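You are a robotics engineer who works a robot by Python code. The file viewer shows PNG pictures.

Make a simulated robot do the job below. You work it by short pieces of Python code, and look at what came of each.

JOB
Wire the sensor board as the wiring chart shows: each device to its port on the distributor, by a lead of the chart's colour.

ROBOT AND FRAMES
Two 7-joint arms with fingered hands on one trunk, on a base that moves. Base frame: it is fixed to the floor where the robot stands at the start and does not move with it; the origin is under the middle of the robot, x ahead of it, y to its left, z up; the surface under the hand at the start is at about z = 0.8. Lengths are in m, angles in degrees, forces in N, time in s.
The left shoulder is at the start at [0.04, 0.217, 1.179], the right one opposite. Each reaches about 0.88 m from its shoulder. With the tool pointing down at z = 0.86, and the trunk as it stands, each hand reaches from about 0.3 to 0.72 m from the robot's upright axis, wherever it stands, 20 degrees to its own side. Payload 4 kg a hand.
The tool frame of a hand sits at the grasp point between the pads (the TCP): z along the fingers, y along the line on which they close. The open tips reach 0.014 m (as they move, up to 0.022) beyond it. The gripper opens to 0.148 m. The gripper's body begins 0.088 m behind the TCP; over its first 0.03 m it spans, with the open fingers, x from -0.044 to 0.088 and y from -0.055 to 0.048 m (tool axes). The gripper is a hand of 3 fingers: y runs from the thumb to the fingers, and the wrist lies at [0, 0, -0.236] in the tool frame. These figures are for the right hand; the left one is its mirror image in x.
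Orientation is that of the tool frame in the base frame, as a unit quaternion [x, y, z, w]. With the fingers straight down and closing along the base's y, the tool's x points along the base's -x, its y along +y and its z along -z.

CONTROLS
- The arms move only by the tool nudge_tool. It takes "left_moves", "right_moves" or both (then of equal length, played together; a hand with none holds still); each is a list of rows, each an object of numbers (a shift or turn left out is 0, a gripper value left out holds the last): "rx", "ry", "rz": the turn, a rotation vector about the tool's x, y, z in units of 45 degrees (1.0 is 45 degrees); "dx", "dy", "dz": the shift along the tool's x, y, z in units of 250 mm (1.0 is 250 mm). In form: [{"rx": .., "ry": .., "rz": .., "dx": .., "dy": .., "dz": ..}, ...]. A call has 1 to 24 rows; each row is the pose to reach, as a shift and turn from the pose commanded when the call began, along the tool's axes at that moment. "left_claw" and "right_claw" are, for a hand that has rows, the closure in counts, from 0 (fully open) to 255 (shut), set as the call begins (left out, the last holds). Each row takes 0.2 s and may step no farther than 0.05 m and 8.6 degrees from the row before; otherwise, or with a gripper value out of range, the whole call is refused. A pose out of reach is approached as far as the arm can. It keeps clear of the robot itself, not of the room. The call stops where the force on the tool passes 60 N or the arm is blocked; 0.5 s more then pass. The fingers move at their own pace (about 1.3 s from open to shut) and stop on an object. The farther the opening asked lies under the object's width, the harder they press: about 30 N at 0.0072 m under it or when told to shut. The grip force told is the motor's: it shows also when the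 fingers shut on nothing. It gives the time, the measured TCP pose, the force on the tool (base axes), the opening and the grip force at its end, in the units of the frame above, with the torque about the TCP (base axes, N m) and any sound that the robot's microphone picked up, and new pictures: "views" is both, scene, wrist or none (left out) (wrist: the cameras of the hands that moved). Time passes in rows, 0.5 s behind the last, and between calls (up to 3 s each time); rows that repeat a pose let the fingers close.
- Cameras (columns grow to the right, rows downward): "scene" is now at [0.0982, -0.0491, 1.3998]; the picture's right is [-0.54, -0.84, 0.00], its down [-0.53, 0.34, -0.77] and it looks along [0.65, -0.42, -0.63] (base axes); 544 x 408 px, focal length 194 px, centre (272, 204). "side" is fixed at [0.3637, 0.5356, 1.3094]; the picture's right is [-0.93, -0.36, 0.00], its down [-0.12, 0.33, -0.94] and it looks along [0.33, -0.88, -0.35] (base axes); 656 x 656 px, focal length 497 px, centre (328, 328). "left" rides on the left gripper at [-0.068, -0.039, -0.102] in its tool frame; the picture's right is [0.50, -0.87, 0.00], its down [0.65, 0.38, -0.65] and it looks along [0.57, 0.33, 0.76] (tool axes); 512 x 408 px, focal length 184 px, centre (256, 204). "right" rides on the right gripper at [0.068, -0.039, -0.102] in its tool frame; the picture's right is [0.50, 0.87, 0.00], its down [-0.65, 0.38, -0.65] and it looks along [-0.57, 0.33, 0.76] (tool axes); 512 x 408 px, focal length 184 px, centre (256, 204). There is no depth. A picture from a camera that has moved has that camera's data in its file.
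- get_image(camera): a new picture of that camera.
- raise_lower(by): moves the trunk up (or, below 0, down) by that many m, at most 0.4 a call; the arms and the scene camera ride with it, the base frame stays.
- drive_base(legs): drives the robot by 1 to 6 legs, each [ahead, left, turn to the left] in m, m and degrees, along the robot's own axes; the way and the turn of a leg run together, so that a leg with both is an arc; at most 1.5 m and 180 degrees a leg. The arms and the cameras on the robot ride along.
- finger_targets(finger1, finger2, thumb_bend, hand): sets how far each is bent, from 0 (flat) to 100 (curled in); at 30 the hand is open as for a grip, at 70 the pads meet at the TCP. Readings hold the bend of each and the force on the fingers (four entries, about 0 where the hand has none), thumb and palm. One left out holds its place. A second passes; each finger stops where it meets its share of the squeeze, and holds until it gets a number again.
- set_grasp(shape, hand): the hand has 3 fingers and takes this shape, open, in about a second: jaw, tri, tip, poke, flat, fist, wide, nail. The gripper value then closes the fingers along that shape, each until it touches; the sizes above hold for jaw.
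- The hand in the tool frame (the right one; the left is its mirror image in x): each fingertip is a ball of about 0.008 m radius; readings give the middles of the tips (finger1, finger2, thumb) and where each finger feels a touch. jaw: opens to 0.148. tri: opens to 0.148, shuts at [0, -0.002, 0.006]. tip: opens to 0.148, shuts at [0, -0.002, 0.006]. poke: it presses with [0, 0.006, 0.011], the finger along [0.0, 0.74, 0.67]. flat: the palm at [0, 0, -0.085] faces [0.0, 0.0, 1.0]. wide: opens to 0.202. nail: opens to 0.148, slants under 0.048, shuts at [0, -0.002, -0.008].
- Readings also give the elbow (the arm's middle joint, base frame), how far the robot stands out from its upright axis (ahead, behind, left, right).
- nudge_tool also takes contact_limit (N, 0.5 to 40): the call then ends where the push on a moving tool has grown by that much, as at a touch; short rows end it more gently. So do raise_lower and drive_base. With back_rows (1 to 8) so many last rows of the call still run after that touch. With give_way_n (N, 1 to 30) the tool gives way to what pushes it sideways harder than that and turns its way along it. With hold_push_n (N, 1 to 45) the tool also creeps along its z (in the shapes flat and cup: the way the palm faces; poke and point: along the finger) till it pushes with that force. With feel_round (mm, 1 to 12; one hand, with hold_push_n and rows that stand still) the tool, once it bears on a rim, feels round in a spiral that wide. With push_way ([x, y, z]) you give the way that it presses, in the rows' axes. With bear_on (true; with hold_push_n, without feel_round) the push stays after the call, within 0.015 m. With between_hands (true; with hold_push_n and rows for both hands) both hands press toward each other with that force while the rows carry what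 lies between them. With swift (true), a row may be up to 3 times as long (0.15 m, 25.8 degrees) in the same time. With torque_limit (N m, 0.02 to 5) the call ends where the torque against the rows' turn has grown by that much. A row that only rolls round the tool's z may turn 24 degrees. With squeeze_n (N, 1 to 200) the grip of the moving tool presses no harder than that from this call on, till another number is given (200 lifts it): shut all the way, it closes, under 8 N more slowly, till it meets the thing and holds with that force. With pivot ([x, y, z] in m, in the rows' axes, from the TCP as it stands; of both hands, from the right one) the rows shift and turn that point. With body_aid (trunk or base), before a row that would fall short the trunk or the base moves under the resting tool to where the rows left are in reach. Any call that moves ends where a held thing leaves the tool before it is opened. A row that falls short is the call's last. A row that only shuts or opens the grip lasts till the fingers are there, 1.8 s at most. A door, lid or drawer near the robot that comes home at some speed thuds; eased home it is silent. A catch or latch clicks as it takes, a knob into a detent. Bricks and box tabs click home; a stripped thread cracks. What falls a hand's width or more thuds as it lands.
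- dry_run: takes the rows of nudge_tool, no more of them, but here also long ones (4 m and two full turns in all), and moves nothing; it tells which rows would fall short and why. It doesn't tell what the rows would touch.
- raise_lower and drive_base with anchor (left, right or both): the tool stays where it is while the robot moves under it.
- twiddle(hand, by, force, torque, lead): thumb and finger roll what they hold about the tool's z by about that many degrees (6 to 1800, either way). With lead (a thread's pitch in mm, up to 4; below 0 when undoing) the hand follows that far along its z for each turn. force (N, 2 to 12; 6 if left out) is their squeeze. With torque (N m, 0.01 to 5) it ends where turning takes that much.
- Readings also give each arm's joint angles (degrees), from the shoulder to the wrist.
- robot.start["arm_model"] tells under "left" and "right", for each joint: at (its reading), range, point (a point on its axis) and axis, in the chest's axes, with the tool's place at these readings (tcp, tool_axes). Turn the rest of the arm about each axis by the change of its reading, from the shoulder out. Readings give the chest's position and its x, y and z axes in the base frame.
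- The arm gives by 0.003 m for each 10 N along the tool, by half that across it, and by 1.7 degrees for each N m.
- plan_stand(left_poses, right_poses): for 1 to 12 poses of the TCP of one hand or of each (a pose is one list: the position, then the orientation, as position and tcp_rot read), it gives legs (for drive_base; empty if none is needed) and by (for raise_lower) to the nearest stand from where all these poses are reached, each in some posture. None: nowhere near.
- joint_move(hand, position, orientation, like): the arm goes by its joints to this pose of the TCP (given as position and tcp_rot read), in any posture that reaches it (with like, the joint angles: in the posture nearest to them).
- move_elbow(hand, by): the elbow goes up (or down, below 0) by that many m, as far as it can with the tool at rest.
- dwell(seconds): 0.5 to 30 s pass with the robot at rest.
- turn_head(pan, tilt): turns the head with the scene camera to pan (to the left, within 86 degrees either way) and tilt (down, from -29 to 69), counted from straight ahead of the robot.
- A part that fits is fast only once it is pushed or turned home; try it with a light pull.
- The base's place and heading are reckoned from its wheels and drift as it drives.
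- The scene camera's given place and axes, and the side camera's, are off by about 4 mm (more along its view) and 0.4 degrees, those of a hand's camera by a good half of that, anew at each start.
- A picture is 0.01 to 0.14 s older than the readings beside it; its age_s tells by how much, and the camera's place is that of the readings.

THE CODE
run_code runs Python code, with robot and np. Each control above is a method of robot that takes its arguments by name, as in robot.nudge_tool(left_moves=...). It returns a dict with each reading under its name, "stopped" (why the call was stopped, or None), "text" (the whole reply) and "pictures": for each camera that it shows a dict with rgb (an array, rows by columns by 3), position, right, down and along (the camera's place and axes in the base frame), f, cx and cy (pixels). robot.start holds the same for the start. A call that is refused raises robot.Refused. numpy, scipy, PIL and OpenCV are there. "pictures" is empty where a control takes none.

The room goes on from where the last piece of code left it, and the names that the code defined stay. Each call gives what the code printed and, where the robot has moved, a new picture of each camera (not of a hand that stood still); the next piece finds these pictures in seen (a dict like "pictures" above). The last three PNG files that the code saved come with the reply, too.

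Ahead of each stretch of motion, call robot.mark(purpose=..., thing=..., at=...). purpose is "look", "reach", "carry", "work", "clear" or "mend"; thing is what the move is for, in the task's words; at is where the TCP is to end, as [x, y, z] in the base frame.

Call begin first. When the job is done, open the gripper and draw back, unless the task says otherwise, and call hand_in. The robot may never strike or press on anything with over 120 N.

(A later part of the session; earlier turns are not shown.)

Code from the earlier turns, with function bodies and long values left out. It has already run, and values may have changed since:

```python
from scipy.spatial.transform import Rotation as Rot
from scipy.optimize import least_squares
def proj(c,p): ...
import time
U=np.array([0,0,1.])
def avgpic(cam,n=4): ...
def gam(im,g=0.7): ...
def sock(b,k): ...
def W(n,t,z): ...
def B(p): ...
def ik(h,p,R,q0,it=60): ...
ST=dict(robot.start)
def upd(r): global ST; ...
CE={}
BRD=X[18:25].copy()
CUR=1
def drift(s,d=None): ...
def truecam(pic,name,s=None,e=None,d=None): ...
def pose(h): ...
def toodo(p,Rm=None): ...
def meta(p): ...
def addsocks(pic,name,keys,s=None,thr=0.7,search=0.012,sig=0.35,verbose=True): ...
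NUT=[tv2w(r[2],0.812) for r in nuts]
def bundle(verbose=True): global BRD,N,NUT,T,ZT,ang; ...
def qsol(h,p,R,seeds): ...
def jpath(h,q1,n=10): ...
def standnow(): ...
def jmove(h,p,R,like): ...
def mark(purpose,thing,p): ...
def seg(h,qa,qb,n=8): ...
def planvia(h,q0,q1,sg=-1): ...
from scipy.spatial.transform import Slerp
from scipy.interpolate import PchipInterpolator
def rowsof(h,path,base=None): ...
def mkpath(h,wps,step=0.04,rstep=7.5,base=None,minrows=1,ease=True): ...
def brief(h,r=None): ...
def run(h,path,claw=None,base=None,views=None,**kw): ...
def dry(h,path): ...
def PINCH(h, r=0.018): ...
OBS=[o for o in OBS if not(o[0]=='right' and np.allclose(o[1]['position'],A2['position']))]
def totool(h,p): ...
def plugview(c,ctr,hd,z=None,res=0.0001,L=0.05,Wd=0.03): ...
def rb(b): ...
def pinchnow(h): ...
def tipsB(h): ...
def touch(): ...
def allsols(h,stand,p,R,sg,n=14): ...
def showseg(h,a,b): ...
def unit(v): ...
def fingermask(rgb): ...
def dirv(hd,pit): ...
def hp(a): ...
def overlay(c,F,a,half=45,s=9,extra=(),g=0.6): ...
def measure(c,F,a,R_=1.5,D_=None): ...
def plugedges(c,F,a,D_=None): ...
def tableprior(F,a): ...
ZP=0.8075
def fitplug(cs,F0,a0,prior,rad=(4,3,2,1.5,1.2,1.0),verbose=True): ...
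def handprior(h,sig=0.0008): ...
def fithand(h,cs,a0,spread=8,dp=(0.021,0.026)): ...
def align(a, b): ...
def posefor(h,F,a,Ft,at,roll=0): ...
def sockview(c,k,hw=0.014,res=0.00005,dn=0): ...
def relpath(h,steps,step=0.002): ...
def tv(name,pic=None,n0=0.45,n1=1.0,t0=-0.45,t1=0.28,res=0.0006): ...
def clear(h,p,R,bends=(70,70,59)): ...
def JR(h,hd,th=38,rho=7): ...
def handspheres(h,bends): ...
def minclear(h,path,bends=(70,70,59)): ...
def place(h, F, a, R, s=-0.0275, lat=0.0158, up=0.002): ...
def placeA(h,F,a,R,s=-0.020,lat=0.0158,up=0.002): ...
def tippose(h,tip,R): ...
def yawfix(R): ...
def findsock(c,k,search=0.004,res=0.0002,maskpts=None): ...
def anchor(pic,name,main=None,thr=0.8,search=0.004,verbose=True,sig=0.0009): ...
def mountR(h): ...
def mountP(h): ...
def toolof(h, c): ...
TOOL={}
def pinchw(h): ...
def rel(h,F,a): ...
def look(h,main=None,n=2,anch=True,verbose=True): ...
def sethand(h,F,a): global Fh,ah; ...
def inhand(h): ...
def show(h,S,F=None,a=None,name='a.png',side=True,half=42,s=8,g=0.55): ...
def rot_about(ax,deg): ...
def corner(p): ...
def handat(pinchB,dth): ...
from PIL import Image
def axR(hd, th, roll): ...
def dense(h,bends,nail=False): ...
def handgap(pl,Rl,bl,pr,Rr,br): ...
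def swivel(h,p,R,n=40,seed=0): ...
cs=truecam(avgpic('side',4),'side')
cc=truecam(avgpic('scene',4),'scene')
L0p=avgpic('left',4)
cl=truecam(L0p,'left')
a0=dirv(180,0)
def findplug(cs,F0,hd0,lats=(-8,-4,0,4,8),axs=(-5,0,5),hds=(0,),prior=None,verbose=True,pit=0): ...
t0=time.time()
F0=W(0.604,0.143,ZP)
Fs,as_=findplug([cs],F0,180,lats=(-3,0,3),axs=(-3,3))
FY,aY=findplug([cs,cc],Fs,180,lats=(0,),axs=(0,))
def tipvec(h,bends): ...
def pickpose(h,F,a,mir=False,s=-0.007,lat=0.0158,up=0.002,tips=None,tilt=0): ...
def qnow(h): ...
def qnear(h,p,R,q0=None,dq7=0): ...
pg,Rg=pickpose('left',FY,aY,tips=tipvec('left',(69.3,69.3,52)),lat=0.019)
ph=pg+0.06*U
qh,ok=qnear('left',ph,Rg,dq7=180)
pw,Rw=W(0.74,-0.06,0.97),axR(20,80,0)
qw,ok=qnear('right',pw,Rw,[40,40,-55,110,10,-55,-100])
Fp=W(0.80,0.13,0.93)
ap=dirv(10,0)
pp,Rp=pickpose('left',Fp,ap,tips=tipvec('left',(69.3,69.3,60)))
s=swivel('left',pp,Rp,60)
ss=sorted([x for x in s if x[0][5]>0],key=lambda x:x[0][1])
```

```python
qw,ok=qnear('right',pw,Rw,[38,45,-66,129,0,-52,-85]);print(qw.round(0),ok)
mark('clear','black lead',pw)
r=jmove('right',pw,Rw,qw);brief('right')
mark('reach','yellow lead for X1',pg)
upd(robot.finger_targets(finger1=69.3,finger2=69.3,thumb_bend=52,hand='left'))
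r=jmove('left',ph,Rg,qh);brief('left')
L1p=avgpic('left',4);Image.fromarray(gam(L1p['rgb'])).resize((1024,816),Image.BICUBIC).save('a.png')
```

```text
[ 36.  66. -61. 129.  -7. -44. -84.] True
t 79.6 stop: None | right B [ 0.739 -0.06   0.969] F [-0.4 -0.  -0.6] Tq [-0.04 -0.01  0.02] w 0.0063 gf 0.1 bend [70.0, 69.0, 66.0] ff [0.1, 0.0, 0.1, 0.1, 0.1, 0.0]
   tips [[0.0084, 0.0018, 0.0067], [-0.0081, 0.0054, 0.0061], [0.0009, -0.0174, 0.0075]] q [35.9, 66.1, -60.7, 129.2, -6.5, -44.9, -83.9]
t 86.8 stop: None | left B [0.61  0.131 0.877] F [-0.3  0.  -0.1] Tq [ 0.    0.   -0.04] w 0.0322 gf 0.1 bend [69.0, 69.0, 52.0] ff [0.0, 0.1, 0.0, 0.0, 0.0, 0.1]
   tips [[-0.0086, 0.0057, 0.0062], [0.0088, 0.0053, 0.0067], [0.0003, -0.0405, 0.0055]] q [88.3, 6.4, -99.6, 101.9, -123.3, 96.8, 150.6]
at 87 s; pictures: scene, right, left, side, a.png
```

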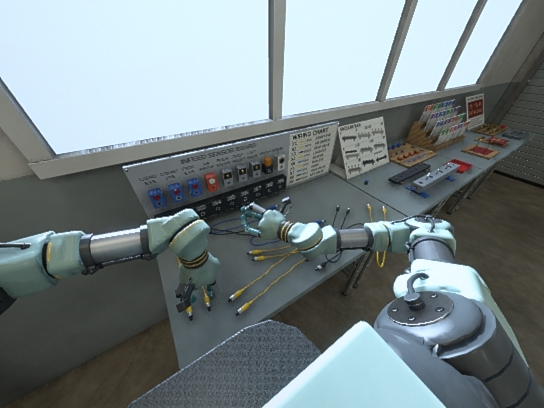

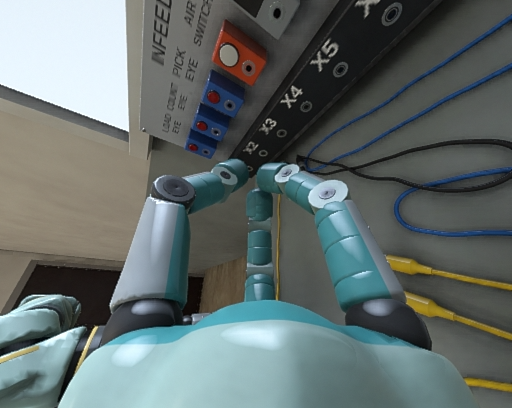

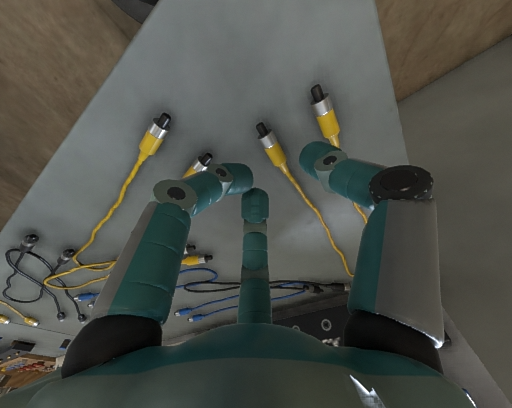

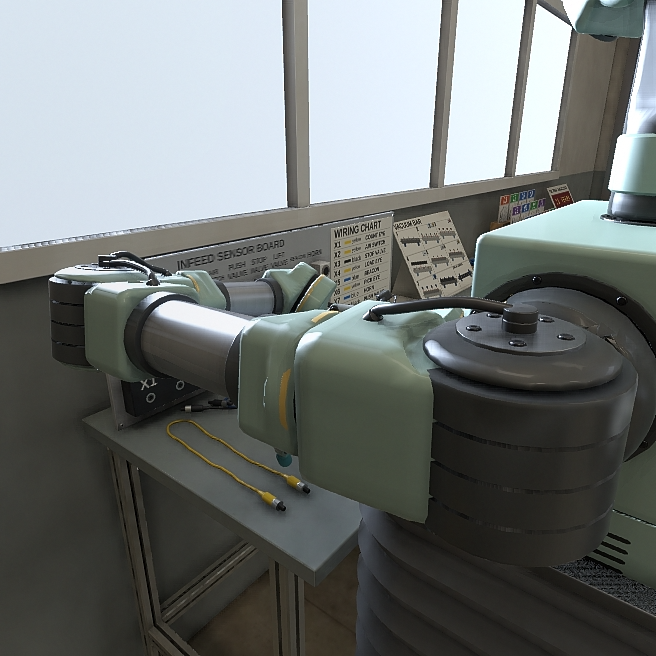

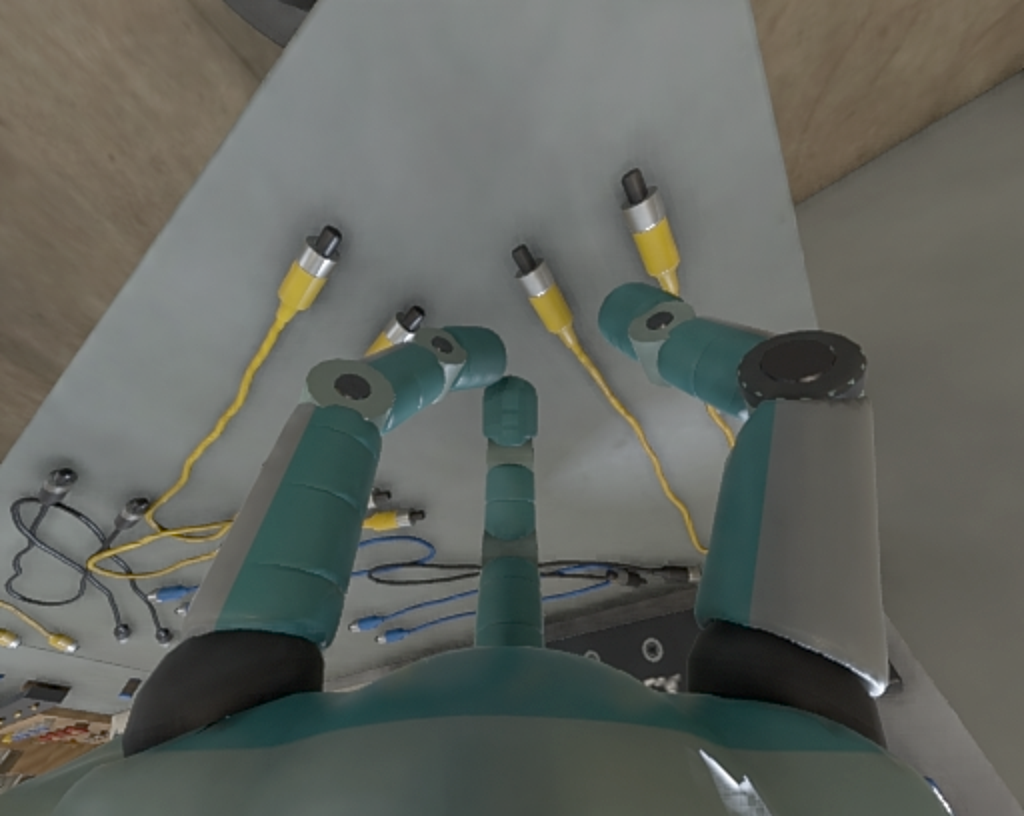

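```python
cs2=truecam(avgpic('side',4),'side');cc2=truecam(avgpic('scene',4),'scene');R1p=avgpic('right',4)
guess={'Y1a':(0.607,0.196,182),'Y1b':(0.606,0.145,174),'Y2a':(0.592,0.079,100),'Y2b':(0.544,0.076,100),'Y3a':(0.716,-0.044,69),'Y3b':(0.68,-0.044,68)}
PO=[]
for nm,pic_,cname,keys in(('L0',L0p,'left',['Y1a','Y1b','Y2a','Y2b']),('L1',L1p,'left',['Y1a','Y1b','Y2b'])):
    c=truecam(pic_,'left')
    for k in keys:
        g=guess[k];print(nm,k,end=' ');F,a=findplug([c],W(g[0],g[1],ZP),g[2],lats=(-6,-3,0,3,6),axs=(-5,0,5))
        PO.append((pic_,k,proj(c,np.array([F+0.005*a,F-0.03*a]))))
REF={}
for k,cams_ in(('Y1a',[cs,cc]),('Y1b',[cs,cc]),('Y2a',[cc]),('Y2b',[cc])):
    g=guess[k];print('ref',k,end=' ');REF[k]=findplug(cams_,W(g[0],g[1],ZP),g[2],lats=(-3,0,3),axs=(-3,0,3))
c=truecam(L1p,'left')
for k in('X1','X2','X3'):print(k,findsock(c,k,0.012))
```

```text
L0 Y1a fit F [0.609 0.193 0.808] hd 176.2 pit 0.1 k 0.88 score 50.2/53 sd [0.4 0.5 0.8] [1.  1.1] prior [ 0.   0.  -0.5]
L0 Y1b fit F [0.606 0.14  0.808] hd 175.7 pit 0.1 k 0.87 score 44.1/53 sd [0.4 0.4 0.8] [0.9 1.1] prior [ 0.   0.  -0.6]
L0 Y2a fit F [0.593 0.076 0.808] hd 100.6 pit -0.1 k 0.91 score 48.6/53 sd [0.4 0.4 0.8] [0.9 1.1] prior [ 0.  -0.1 -0.2]
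L0 Y2b fit F [0.545 0.072 0.807] hd 101.0 pit -0.1 k 0.89 score 48.8/53 sd [0.5 0.4 0.8] [1.  1.1] prior [-0.  -0.1 -0.4]
L1 Y1a fit F [0.604 0.198 0.808] hd 176.3 pit -0.1 k 1.00 score 41.0/49 sd [0.3 0.1 0.8] [0.4 1.1] prior [ 0.8 -0.1  1.1]
L1 Y1b fit F [0.601 0.145 0.808] hd 175.3 pit 0.0 k 0.99 score 40.1/49 sd [0.3 0.2 0.8] [0.4 1.1] prior [0.3 0.  0.8]
L1 Y2b fit F [0.541 0.076 0.807] hd 100.3 pit -0.3 k 1.02 score 39.3/49 sd [0.2 0.4 0.8] [0.4 1. ] prior [-0.1 -0.3  1.2]
ref Y1a fit F [0.608 0.196 0.809] hd 175.5 pit -1.7 k 0.84 score 78.6/98 sd [0.4 0.4 0.4] [0.7 0.9] prior [ 2.2 -1.5 -1. ]
ref Y1b fit F [0.606 0.145 0.809] hd 174.2 pit -0.7 k 0.89 score 75.4/98 sd [0.4 0.5 0.4] [0.8 0.8] prior [ 2.  -0.6 -0.4]
ref Y2a fit F [0.592 0.08  0.807] hd 103.1 pit 0.0 k 0.95 score 38.3/49 sd [0.8 0.6 0.8] [1.7 1.1] prior [-0.   0.   0.4]
ref Y2b fit F [0.545 0.077 0.808] hd 102.5 pit 0.1 k 0.92 score 43.1/49 sd [0.7 0.5 0.8] [1.4 1.1] prior [0.  0.1 0. ]
X1 None
X2 None
X3 (array([326.204, 324.913]), 0.9606965184211731, array([0.   , 0.001, 0.001]))
at 87 s; pictures: none, as the robot has not moved
```

```python
LOBS=[]  # (pic meta, stand, point key or 3D point, uv, sigma)
for pic_,k,uv in PO: LOBS.append((meta(pic_),CUR,k,uv,0.25))
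LOBS.append((meta(L1p),CUR,sock(BRD,'X3'),findsock(truecam(L1p,'left'),'X3',0.012)[0],0.4))
def calleft(verbose=True):
    keys=sorted({o[2] for o in LOBS if isinstance(o[2],str)})
    def f(x):
        e=x[:6];r=[e[:3]/0.0024,e[3:]/np.radians(0.25)];PP={}
        for i,k in enumerate(keys):
            n_,t_,h_=x[6+3*i:9+3*i];F=W(n_,t_,ZP);a=dirv(h_*1e3,0);PP[k]=np.array([F+0.005*a,F-0.03*a])
            if k in REF:r.append((B(F)-B(REF[k][0]))[:2]/0.0015)
        for pic_,s,k,uv,sg in LOBS:
            c=truecam(pic_,'left',s,e);r.append(((proj(c,PP[k] if isinstance(k,str) else k)-uv)/sg).ravel())
        return np.concatenate(r)
    x0=np.r_[CE['left'],np.concatenate([np.r_[B(REF[k][0])[:2],hp(REF[k][1])[0]/1e3] for k in keys])]
    r=least_squares(f,x0,x_scale=1e-3,loss='soft_l1',f_scale=2);CE['left']=r.x[:6]
    sdv=np.sqrt(np.diag(np.linalg.pinv(r.jac.T@r.jac)))
    if verbose:print('CE left',(r.x[:3]*1e3).round(1),np.degrees(r.x[3:6]).round(2),'sd',(sdv[:3]*1e3).round(1),'rms',np.sqrt(np.mean(r.fun**2)).round(2));print(dict(zip(keys,(r.x[6:].reshape(-1,3)*1e3).round(1))))
calleft()
LAST=look('left',anch=False,n=4);FY,aY=findplug([LAST],W(0.604,0.143,ZP),175,lats=(-2,0,2),axs=(-2,0,2))
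print(rel('left',FY,aY))
Image.fromarray(overlay(LAST,FY,aY,45,9)).save('a.png')
```

```text
CE left [1.3 1.8 3.2] [ 0.01 -0.29 -0.08] sd [1.  0.9 0.5] rms 0.59
{'Y1a': array([606.7, 195.7, 176.2]), 'Y1b': array([603.8, 143.3, 175.2]), 'Y2a': array([591.2,  79. , 100.3]), 'Y2b': array([543.5,  75. , 100.1])}
fit F [0.604 0.143 0.808] hd 175.1 pit 0.2 k 0.98 score 39.6/49 sd [0.3 0.2 0.8] [0.4 1.1] prior [0.3 0.2 0.7]
[[  1.   19.5  62.6]
 [-16.5  19.4  62.2]
 [ -8.9 -26.5  63.3]]
at 87 s; pictures: a.png
```

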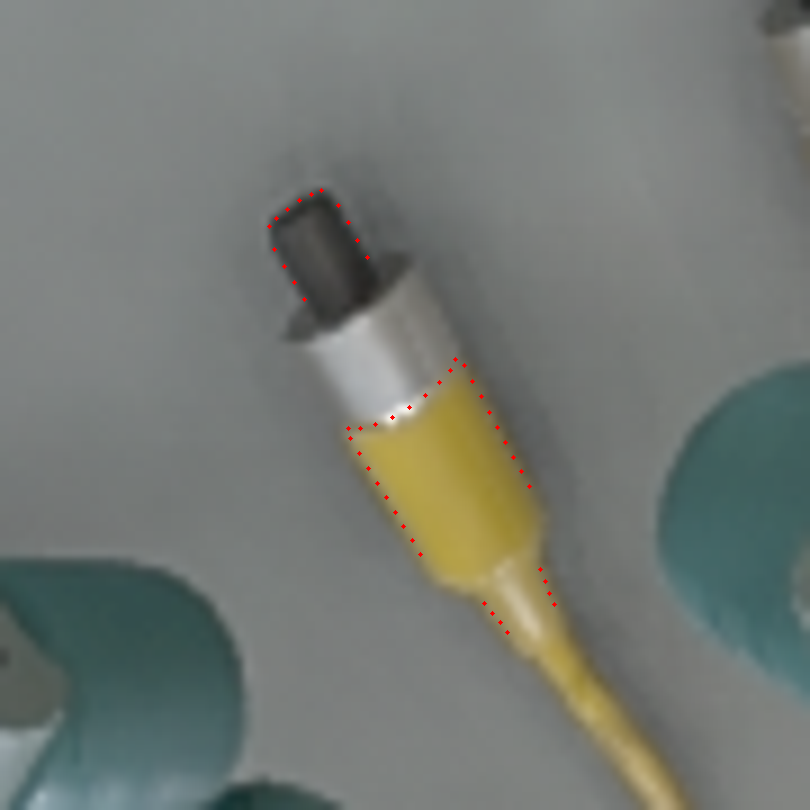

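```python
pg,Rg=pickpose('left',FY,aY,s=-0.0075,lat=0.0168,up=0.002)
pm,_=pickpose('left',FY,aY,s=-0.0075,lat=0.019,up=0.012)
mark('reach','yellow lead for X1',pg)
r=run('left',mkpath('left',[(pm,Rg),(pg,Rg)],step=0.02),squeeze_n=8)
LAST=look('left',anch=False);print(rel('left',FY,aY))
upd(robot.finger_targets(thumb_bend=68,hand='left'));brief('left');print(ST.get('left_touch'))
LAST=look('left',anch=False);print(rel('left',FY,aY))
show('left',None,FY,aY,side=False,half=50)
```

```text
t 88.9 stop: None | left B [0.613 0.13  0.816] F [ 0.1 -1.3 -0.8] Tq [0. 0. 0.] w 0.0322 gf 0.0 bend [69.0, 69.0, 52.0] ff [0.1, 0.1, 0.1, 0.1, 0.0, 0.0]
   tips [[-0.0086, 0.0057, 0.0062], [0.0088, 0.0053, 0.0067], [0.0003, -0.0405, 0.0055]] q [82.4, 5.7, -103.8, 98.6, -127.5, 91.7, 153.2]
[[ -0.4  18.2   2.6]
 [-17.8  17.7   2.2]
 [ -9.1 -28.    3.3]]
t 90.3 stop: None | left B [0.611 0.131 0.819] F [0.9 1.1 4.6] Tq [ 0.18 -0.03 -0.02] w 0.0225 gf 2.0 bend [69.0, 69.0, 62.0] ff [0.1, 0.1, 0.1, 0.0, 4.6, 0.0]
   tips [[-0.0086, 0.0057, 0.0062], [0.0088, 0.0053, 0.0067], [0.0001, -0.0319, 0.0095]] q [82.7, 5.5, -103.8, 98.5, -127.3, 92.0, 153.1]
[None, None, [-0.0003, -0.0344, 0.0185]]
[[ -1.9  17.3   4.8]
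 [-19.3  16.8   4.4]
 [-10.4 -20.4   1.7]]
at 90 s; pictures: scene, left, side, a.png
```

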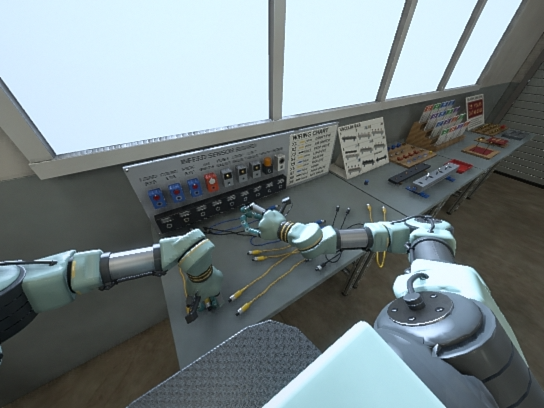

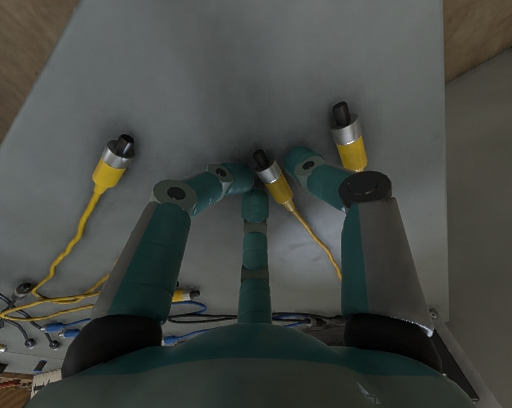

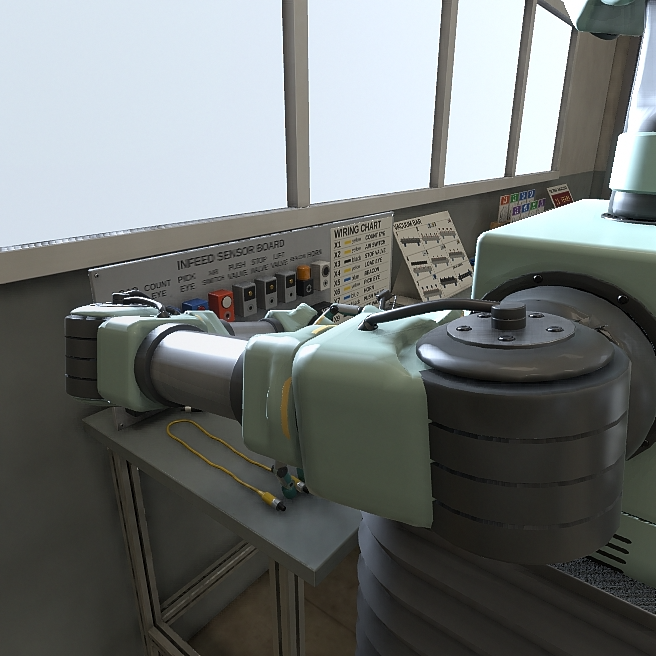

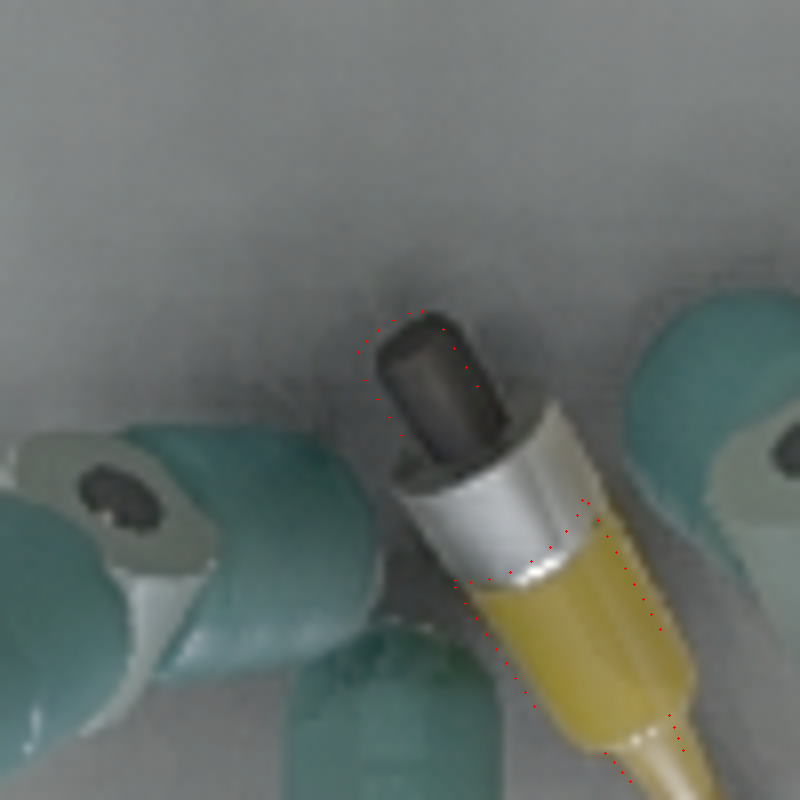

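```python
upd(robot.finger_targets(thumb_bend=59,hand='left'));brief('left');print(ST.get('left_touch'))
LAST=look('left',anch=False,n=3);F1,a1=findplug([LAST],FY,175,lats=(-1,1),axs=(0,));print(rel('left',F1,a1))
```

```text
t 91.7 stop: None | left B [0.613 0.131 0.818] F [-0.2  1.5  5.8] Tq [ 0.29 -0.02  0.02] w 0.0305 gf 2.4 bend [69.0, 69.0, 59.0] ff [0.1, 0.1, 0.0, 0.1, 5.6, 0.1]
   tips [[-0.0086, 0.0057, 0.0062], [0.0088, 0.0053, 0.0067], [0.0002, -0.0391, 0.0102]] q [82.7, 5.5, -103.8, 98.7, -127.4, 92.1, 153.3]
[None, None, [-0.0011, -0.0427, 0.0186]]
fit F [0.604 0.144 0.808] hd 175.1 pit -0.5 k 1.03 score 34.6/49 sd [0.3 0.3 0.7] [0.4 1. ] prior [ 1.2 -0.5  1.4]
[[ -0.1  18.5   4.9]
 [-17.5  18.1   4.3]
 [ -8.7 -26.3   1. ]]
at 92 s; pictures: scene, left, side
```

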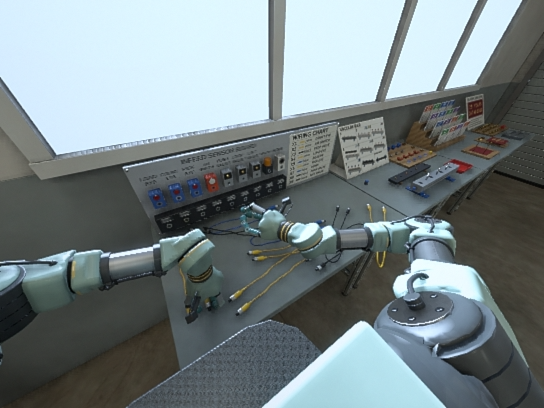

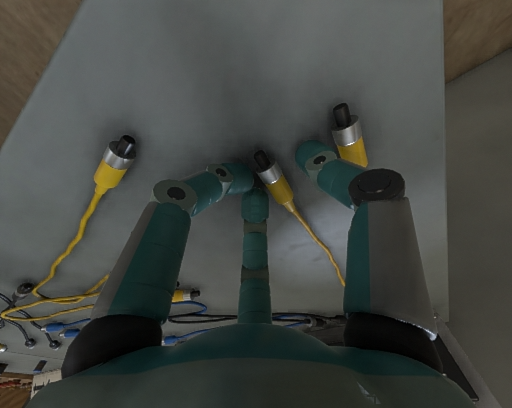

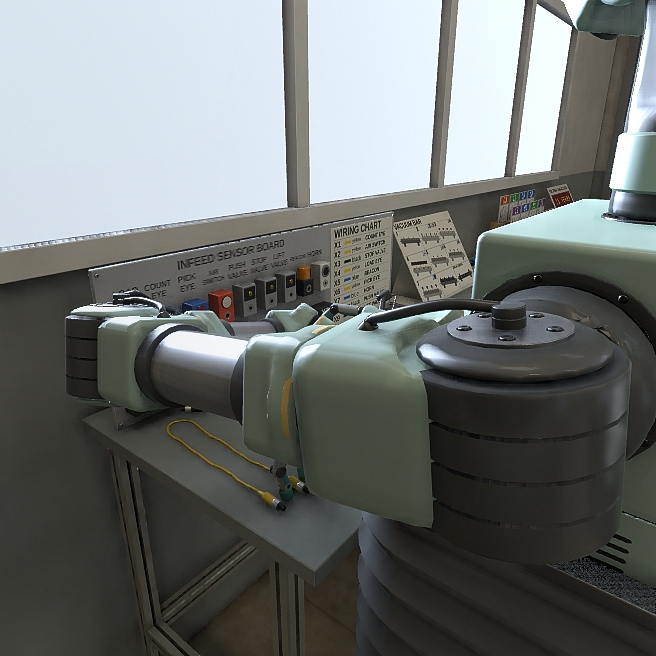

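```python
mark('mend','yellow lead for X1',pg)
p0,R0=pose('left')
r=run('left',[(p0+0.0025*U,R0),(p0+0.005*U,R0)])
LAST=look('left',anch=False,n=3);F1,a1=findplug([LAST],FY,175,lats=(-1,1),axs=(0,));print(rel('left',F1,a1))
```

```text
t 92.8 stop: None | left B [0.613 0.13  0.822] F [-1.1  0.5  0.2] Tq [ 0.01 -0.01  0.01] w 0.021 gf 0.1 bend [69.0, 69.0, 59.0] ff [0.1, 0.0, 0.1, 0.0, 0.0, 0.0]
   tips [[-0.0086, 0.0057, 0.0062], [0.0088, 0.0053, 0.0067], [-0.0002, -0.0296, 0.006]] q [82.9, 5.8, -103.4, 99.0, -127.1, 92.1, 153.2]
fit F [0.605 0.144 0.808] hd 175.3 pit -0.5 k 1.04 score 28.1/49 sd [0.3 0.3 0.7] [0.4 1. ] prior [ 0.9 -0.4  1.5]
[[ -0.8  19.2   7.8]
 [-18.2  18.8   7.2]
 [ -9.1 -16.1   8. ]]
at 93 s; pictures: scene, left, side
```

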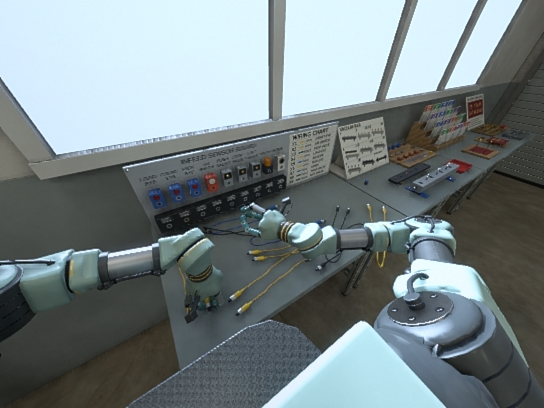

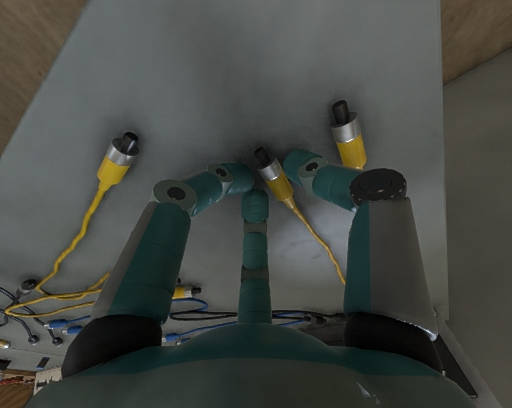

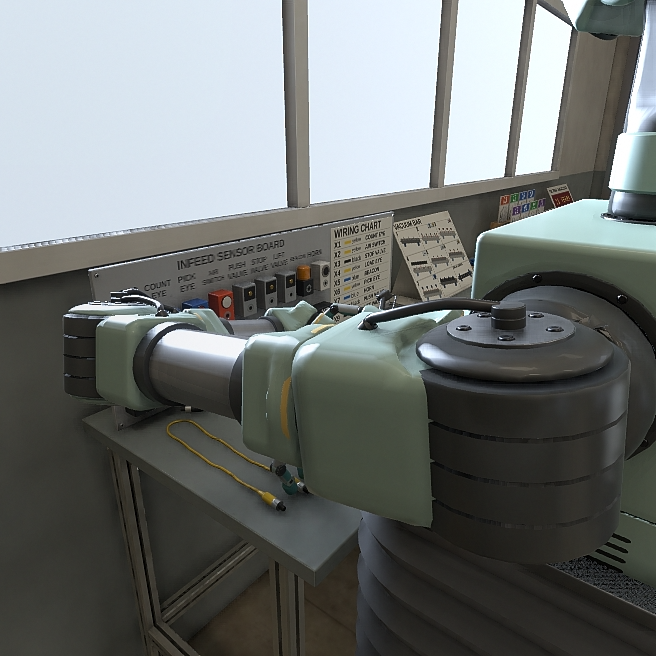

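```python
pg,Rg=pickpose('left',F1,a1,s=-0.0075,lat=0.0170,up=0.0022)
mark('reach','yellow lead for X1',pg)
r=run('left',mkpath('left',[(pg,Rg)],step=0.003,ease=False))
LAST=look('left',anch=False,n=2);print(rel('left',F1,a1))
upd(robot.finger_targets(thumb_bend=68,hand='left'));brief('left');print(ST.get('left_touch'))
LAST=look('left',anch=False,n=3);F2,a2=findplug([LAST],F1,175,lats=(-1,1),axs=(0,));print(rel('left',F2,a2))
show('left',None,F2,a2,side=False,half=50)
```

```text
t 93.6 stop: None | left B [0.61  0.132 0.817] F [-0.5 -0.6  0.8] Tq [0.   0.   0.01] w 0.02 gf 0.0 bend [69.0, 69.0, 59.0] ff [0.0, 0.0, 0.1, 0.1, 0.1, 0.1]
   tips [[-0.0086, 0.0057, 0.0062], [0.0088, 0.0053, 0.0067], [-0.0006, -0.029, 0.0061]] q [82.5, 6.0, -103.7, 99.3, -127.6, 91.8, 153.5]
[[  2.6  17.8   3.5]
 [-14.8  17.3   2.9]
 [ -5.3 -16.9   3.5]]
t 94.9 stop: None | left B [0.611 0.132 0.819] F [-0.1  0.8  1.9] Tq [ 0.    0.03 -0.01] w 0.0127 gf 5.8 bend [68.0, 68.0, 66.0] ff [3.5, 1.7, 0.0, 0.0, 6.0, 0.1]
   tips [[-0.0092, 0.0067, 0.0069], [0.009, 0.0063, 0.0065], [0.0003, -0.0195, 0.009]] q [82.5, 6.0, -103.7, 99.3, -127.6, 91.9, 153.5]
[[-0.0071, 0.0014, 0.0092], [0.0096, 0.0001, 0.0082], [-0.0001, -0.0148, 0.0095]]
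fit F [0.604 0.14  0.808] hd 179.1 pit -0.1 k 0.84 score 8.4/49 sd [0.5 0.7 0.8] [1.  1.1] prior [ 0.  -0.1 -0.9]
[[  3.7  15.3   4.1]
 [-14.5  16.1   4.5]
 [ -7.5 -10.2   2. ]]
at 95 s; pictures: scene, left, side, a.png
```

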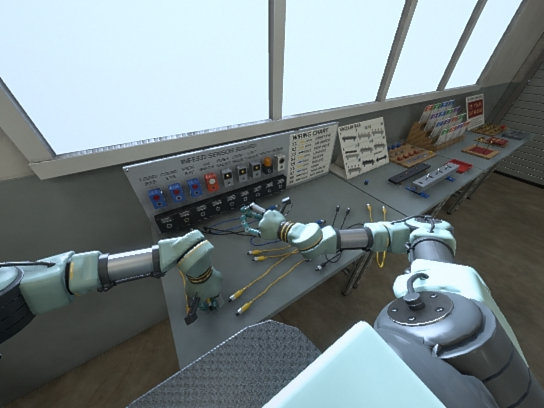

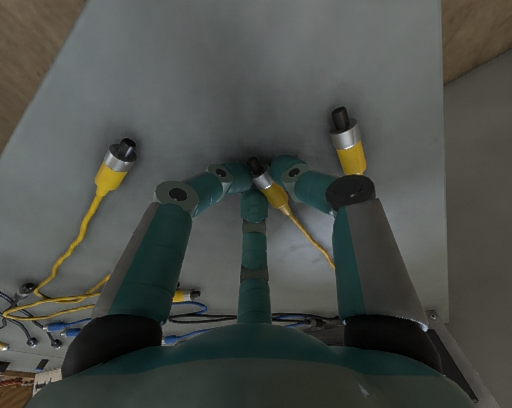

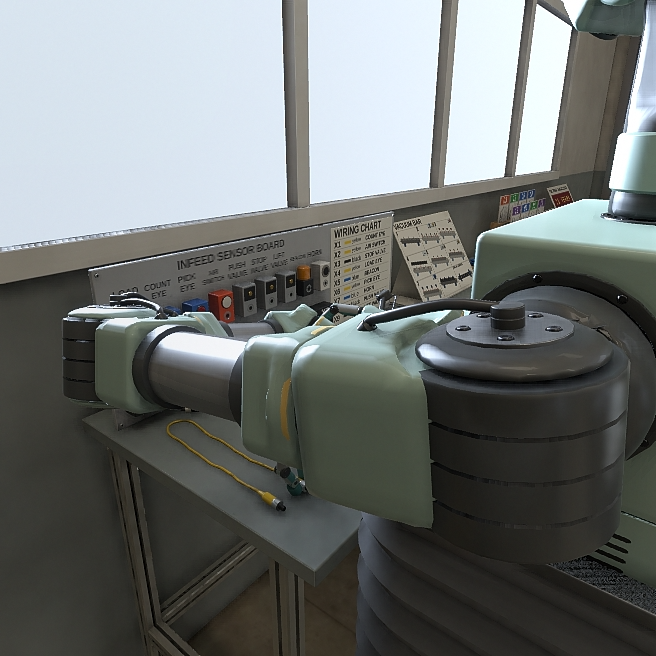

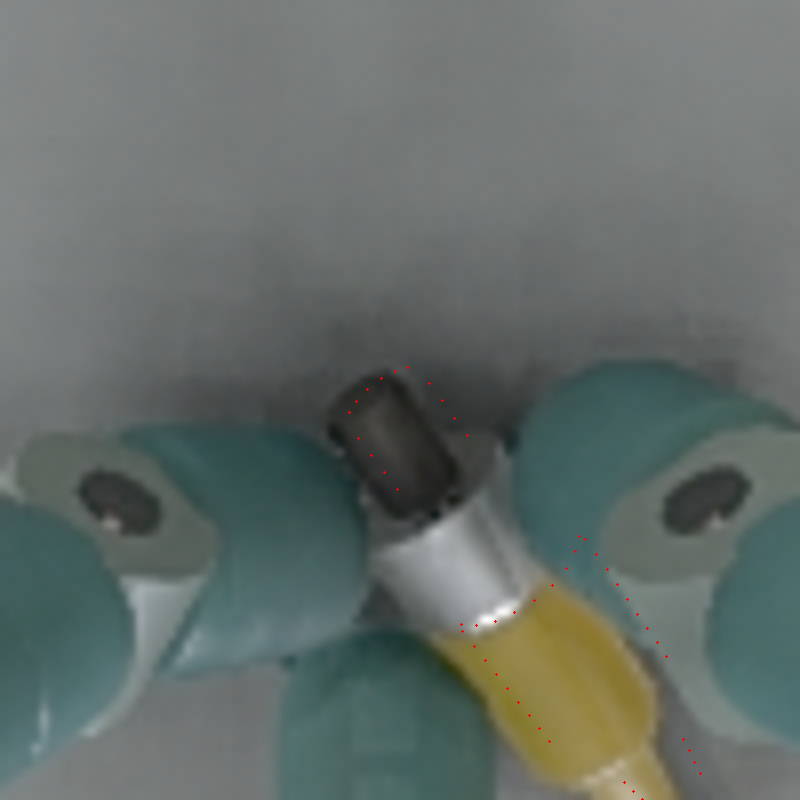

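```python
def mkpath(h,wps,step=0.04,rstep=7.5,base=None,minrows=1,ease=True,n=None):
    w=[base if base is not None else pose(h)]+[x[:2] for x in wps]
    ps=np.array([a for a,b in w]);Rs=Rot.from_matrix(np.array([b for a,b in w]))
    st=[x[2] if len(x)>2 else step for x in wps]
    L=np.array([max(np.linalg.norm(ps[i+1]-ps[i])/st[i],np.degrees((Rs[i+1]*Rs[i].inv()).magnitude())/rstep,1e-3) for i in range(len(w)-1)])
    s=np.r_[0,np.cumsum(L)];fp=PchipInterpolator(s,B(ps)) if len(w)>2 else (lambda u:B(ps[0])+np.outer(u/s[-1],B(ps[1])-B(ps[0])));fr=Slerp(s,Rs)
    n=n or max(minrows,int(np.ceil(s[-1]-1e-6))+(1 if ease and s[-1]>1.5 else 0));sw=rstep>8.5 or max(st)>0.05
    while True:
        if ease and n>=3:
            v=np.ones(n);v[0]=v[-1]=0.5;u=np.cumsum(v)/v.sum()*s[-1]
        else:u=np.arange(1,n+1)/n*s[-1]
        u=np.minimum(u,s[-1]);pp=np.array([W(*b) for b in fp(u)]);RR=fr(u)
        allp=np.r_[ps[:1],pp];allR=Rot.concatenate([Rs[0],RR])
        if np.linalg.norm(np.diff(allp,axis=0),axis=1).max()<=(0.14 if sw else 0.049) and np.degrees((allR[1:]*allR[:-1].inv()).magnitude()).max()<=(25 if sw else 8.4):break
        n+=1
    return list(zip(pp,RR.as_matrix()))
def rowsof(h,path,base=None):
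    p0,R0=base if base is not None else pose(h);out=[];prev=np.zeros(3)
    for p,R in path:
        d=R0.T@(p-p0)/0.25;rv=np.degrees(Rot.from_matrix(R0.T@R).as_rotvec());m=np.linalg.norm(rv)
        if m>1e-6:
            alt=rv*(1-360/m)
            if np.linalg.norm(alt-prev)<np.linalg.norm(rv-prev):rv=alt
        prev=rv;rv=rv/45
        out.append(dict(dx=float(d[0]),dy=float(d[1]),dz=float(d[2]),rx=float(rv[0]),ry=float(rv[1]),rz=float(rv[2])))
    return out
p0,R0=pose('left');FP=np.array([-0.006,-0.0075,0.010]);aP=np.array([-1.,0,0])
Fp=W(0.80,0.13,0.93);Rp=JR('left',10,0,0);pp=Fp-Rp@FP
wps=[(p0+0.02*U,R0,0.008),(W(0.64,0.125,0.885),JR('left',-150,0,0)),(W(0.72,0.12,0.93),JR('left',-70,0,0)),(pp,Rp)]
path=mkpath('left',wps,step=0.03,rstep=14);print(len(path));dry('left',path)
mark('carry','yellow lead for X1',pp)
r=run('left',path,swift=True);print(ST.get('left_touch'))
LAST=look('left',anch=False,n=3);F2,a2=TOOL['left'][0]+TOOL['left'][1]@FP,TOOL['left'][1]@aP
show('left',None,F2,a2,side=False,half=50)
```

```text
18
left hand would fall short: row 8, 9, 10, 11, 12, 13, 14, 15, 16, 17, 18 (row 8: joint 5, 7 at its end (1 is at the shoulder); short by 0.005 m and 5.0 degrees; another posture of the arm reaches the last pose; with body_aid the robot looks for a place from which the rows are in reach)
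left fingertips at the last pose, as now bent (base frame): [[0.811, -0.102, 0.93], [0.793, -0.1, 0.931], [0.799, -0.127, 0.928]]
t 97.0 stop: None | left B [0.667 0.122 0.905] F [ 0.2 -0.   0. ] Tq [-0.03  0.01 -0.01] w 0.0109 gf 6.6 bend [68.0, 68.0, 66.0] ff [3.7, 2.9, 0.1, 0.1, 6.3, 0.0]
   tips [[-0.01, 0.0051, 0.0048], [0.0097, 0.0052, 0.0068], [0.0003, -0.0194, 0.0084]] q [71.4, 2.2, -70.1, 88.4, -161.7, 137.6, 174.0]
[[-0.0067, 0.0015, 0.0078], [0.0097, 0.0, 0.0088], [0.0015, -0.0125, 0.0086]]
at 97 s; pictures: scene, left, side, a.png
```

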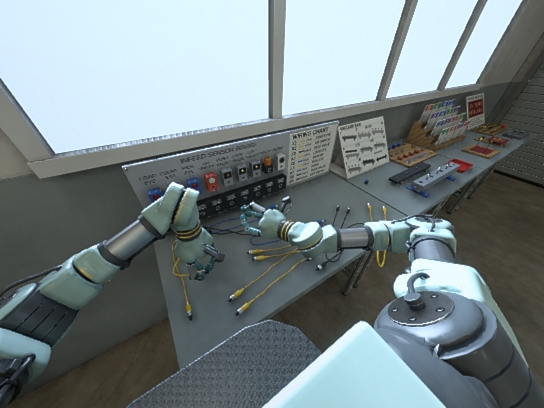

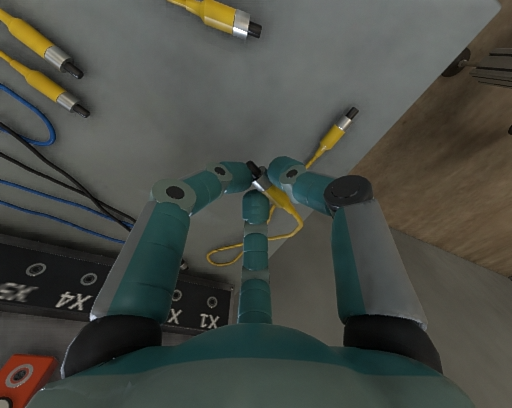

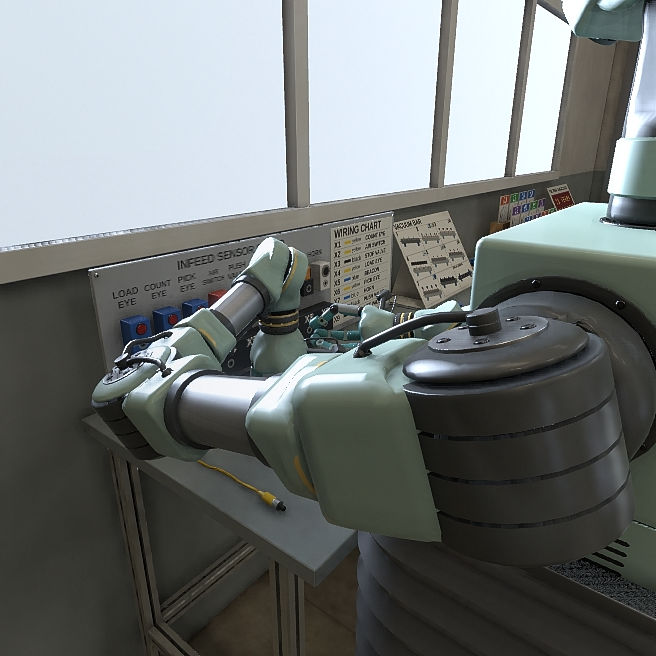

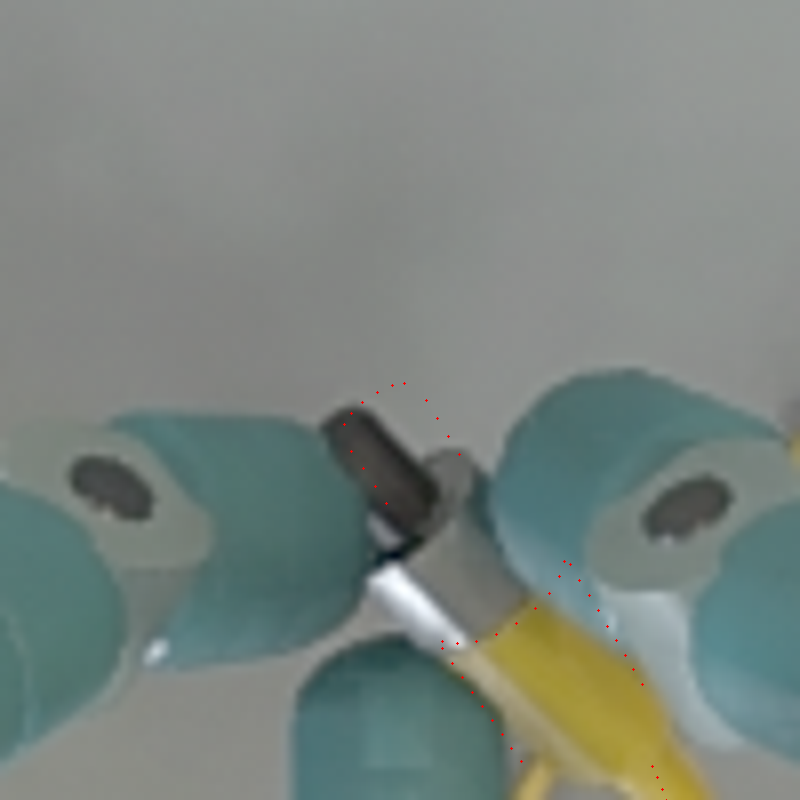

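```python
def Pprior(h,sig=0.0008):
    p,R=TOOL[h];t=np.array(ST[h+'_fingertips']);th=p+R@t[2];f2=p+R@t[1];f1=p+R@t[0]
    def pr(F,a):
        d=lambda q:np.linalg.norm(np.cross(q-F,a))
        return np.array([(d(th)-0.0122)/sig,(min(d(f2),d(f1))-0.0135)/sig,(np.cross(th-F,a)@R[:,1])/0.002,((th-F)@a+0.007)/0.004])
    return pr
def fitP(h,c,F0,a0,spread=12):
    pr=Pprior(h);h0,p0=hp(a0);out=[]
    for dh in(-spread,0,spread):
        for dp in(-spread,0,spread):
            a=dirv(h0+dh,p0+dp);out.append(fitplug(c,F0-0.007*a0+0.007*a,a,pr,rad=(4,3,2,1.2),verbose=False))
    b=max(out,key=lambda t:t[2]);return fitplug(c,b[0],b[1],pr,rad=(1.5,1.2,1.0))[:2]
F3,a3=fitP('left',LAST,F2,a2);print(hp(a2),rel('left',F3,a3))
Image.fromarray(overlay(LAST,F3,a3,40,10)).save('a.png')
p0,R0=pose('left');print(hp(-R0[:,0]),B(R0[:,2]))
```

```text
fit F [0.655 0.118 0.902] hd -117.7 pit 21.8 k 0.87 score 13.8/49 sd [0.8 0.3 1.4] [1.  2.9] prior [-1.  -1.1 -1.2 -1.7 -0.6]
(np.float64(-123.73237147870432), np.float64(0.2705972634697875)) [[ -0.5  12.1  -3.5]
 [-19.4  14.3   1.8]
 [-13.6 -11.2  -1.8]]
(np.float64(-123.70225391570833), np.float64(0.24066384751714326)) [-0.012  0.003 -1.   ]
at 97 s; pictures: a.png
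```

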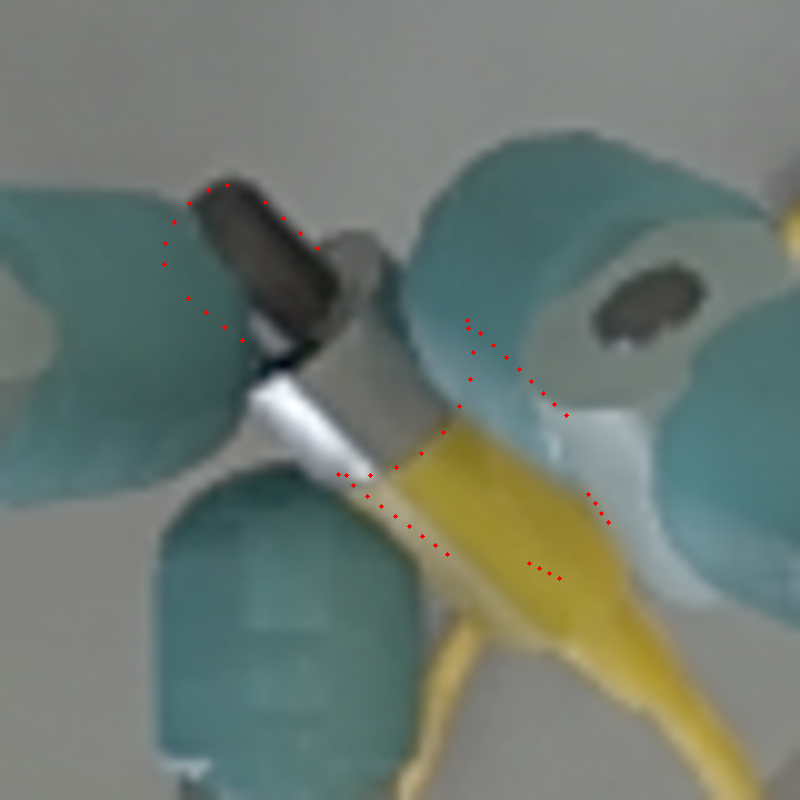

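```python
def dryok(moves):
    r=robot.dry_run(**moves);t=r['text'];ok='fall short' not in t.split('\n')[0] or 'no row' in t
    if not ok or VERB:print(t[:500])
    return ok
VERB=True
def go(h,path,check=True,**kw):
    sub=path if len(path)<=24 else path[1::2][:23]+[path[-1]]
    if check and not dryok({h+'_moves':rowsof(h,sub)}):print('NOT RUN');return None
    return run(h,path,**kw)
wps=[(W(0.70,0.125,0.925),JR('left',160,0,0)),(W(0.76,0.13,0.938),JR('left',80,0,0)),(pp,Rp)]
path=mkpath('left',wps,step=0.03,rstep=15);print(len(path))
mark('carry','yellow lead for X1',pp)
r=go('left',path,swift=True);print(ST.get('left_touch'))
LAST=look('left',anch=False,n=3);F2,a2=TOOL['left'][0]+TOOL['left'][1]@FP,TOOL['left'][1]@aP
show('left',None,F2,a2,side=False,half=50)
```

```text
17
every row is in reach
left fingertips at the last pose, as now bent (base frame): [[0.812, -0.103, 0.933], [0.792, -0.099, 0.933], [0.799, -0.125, 0.931]]
t 101.6 stop: None | left B [0.791 0.136 0.94 ] F [ 0.5 -0.5 -0.3] Tq [ 0.01 -0.01 -0.02] w 0.0108 gf 6.6 bend [68.0, 68.0, 66.0] ff [3.8, 2.8, 0.0, 0.1, 6.2, 0.0]
   tips [[-0.01, 0.0051, 0.0048], [0.0109, 0.0055, 0.006], [0.0003, -0.0194, 0.0084]] q [95.6, -3.0, -102.4, 53.1, -108.9, 99.6, -55.7]
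[[-0.0072, 0.0018, 0.0076], [0.0087, 0.0002, 0.0095], [0.0013, -0.0121, 0.0091]]
at 102 s; pictures: scene, left, side, a.png
```

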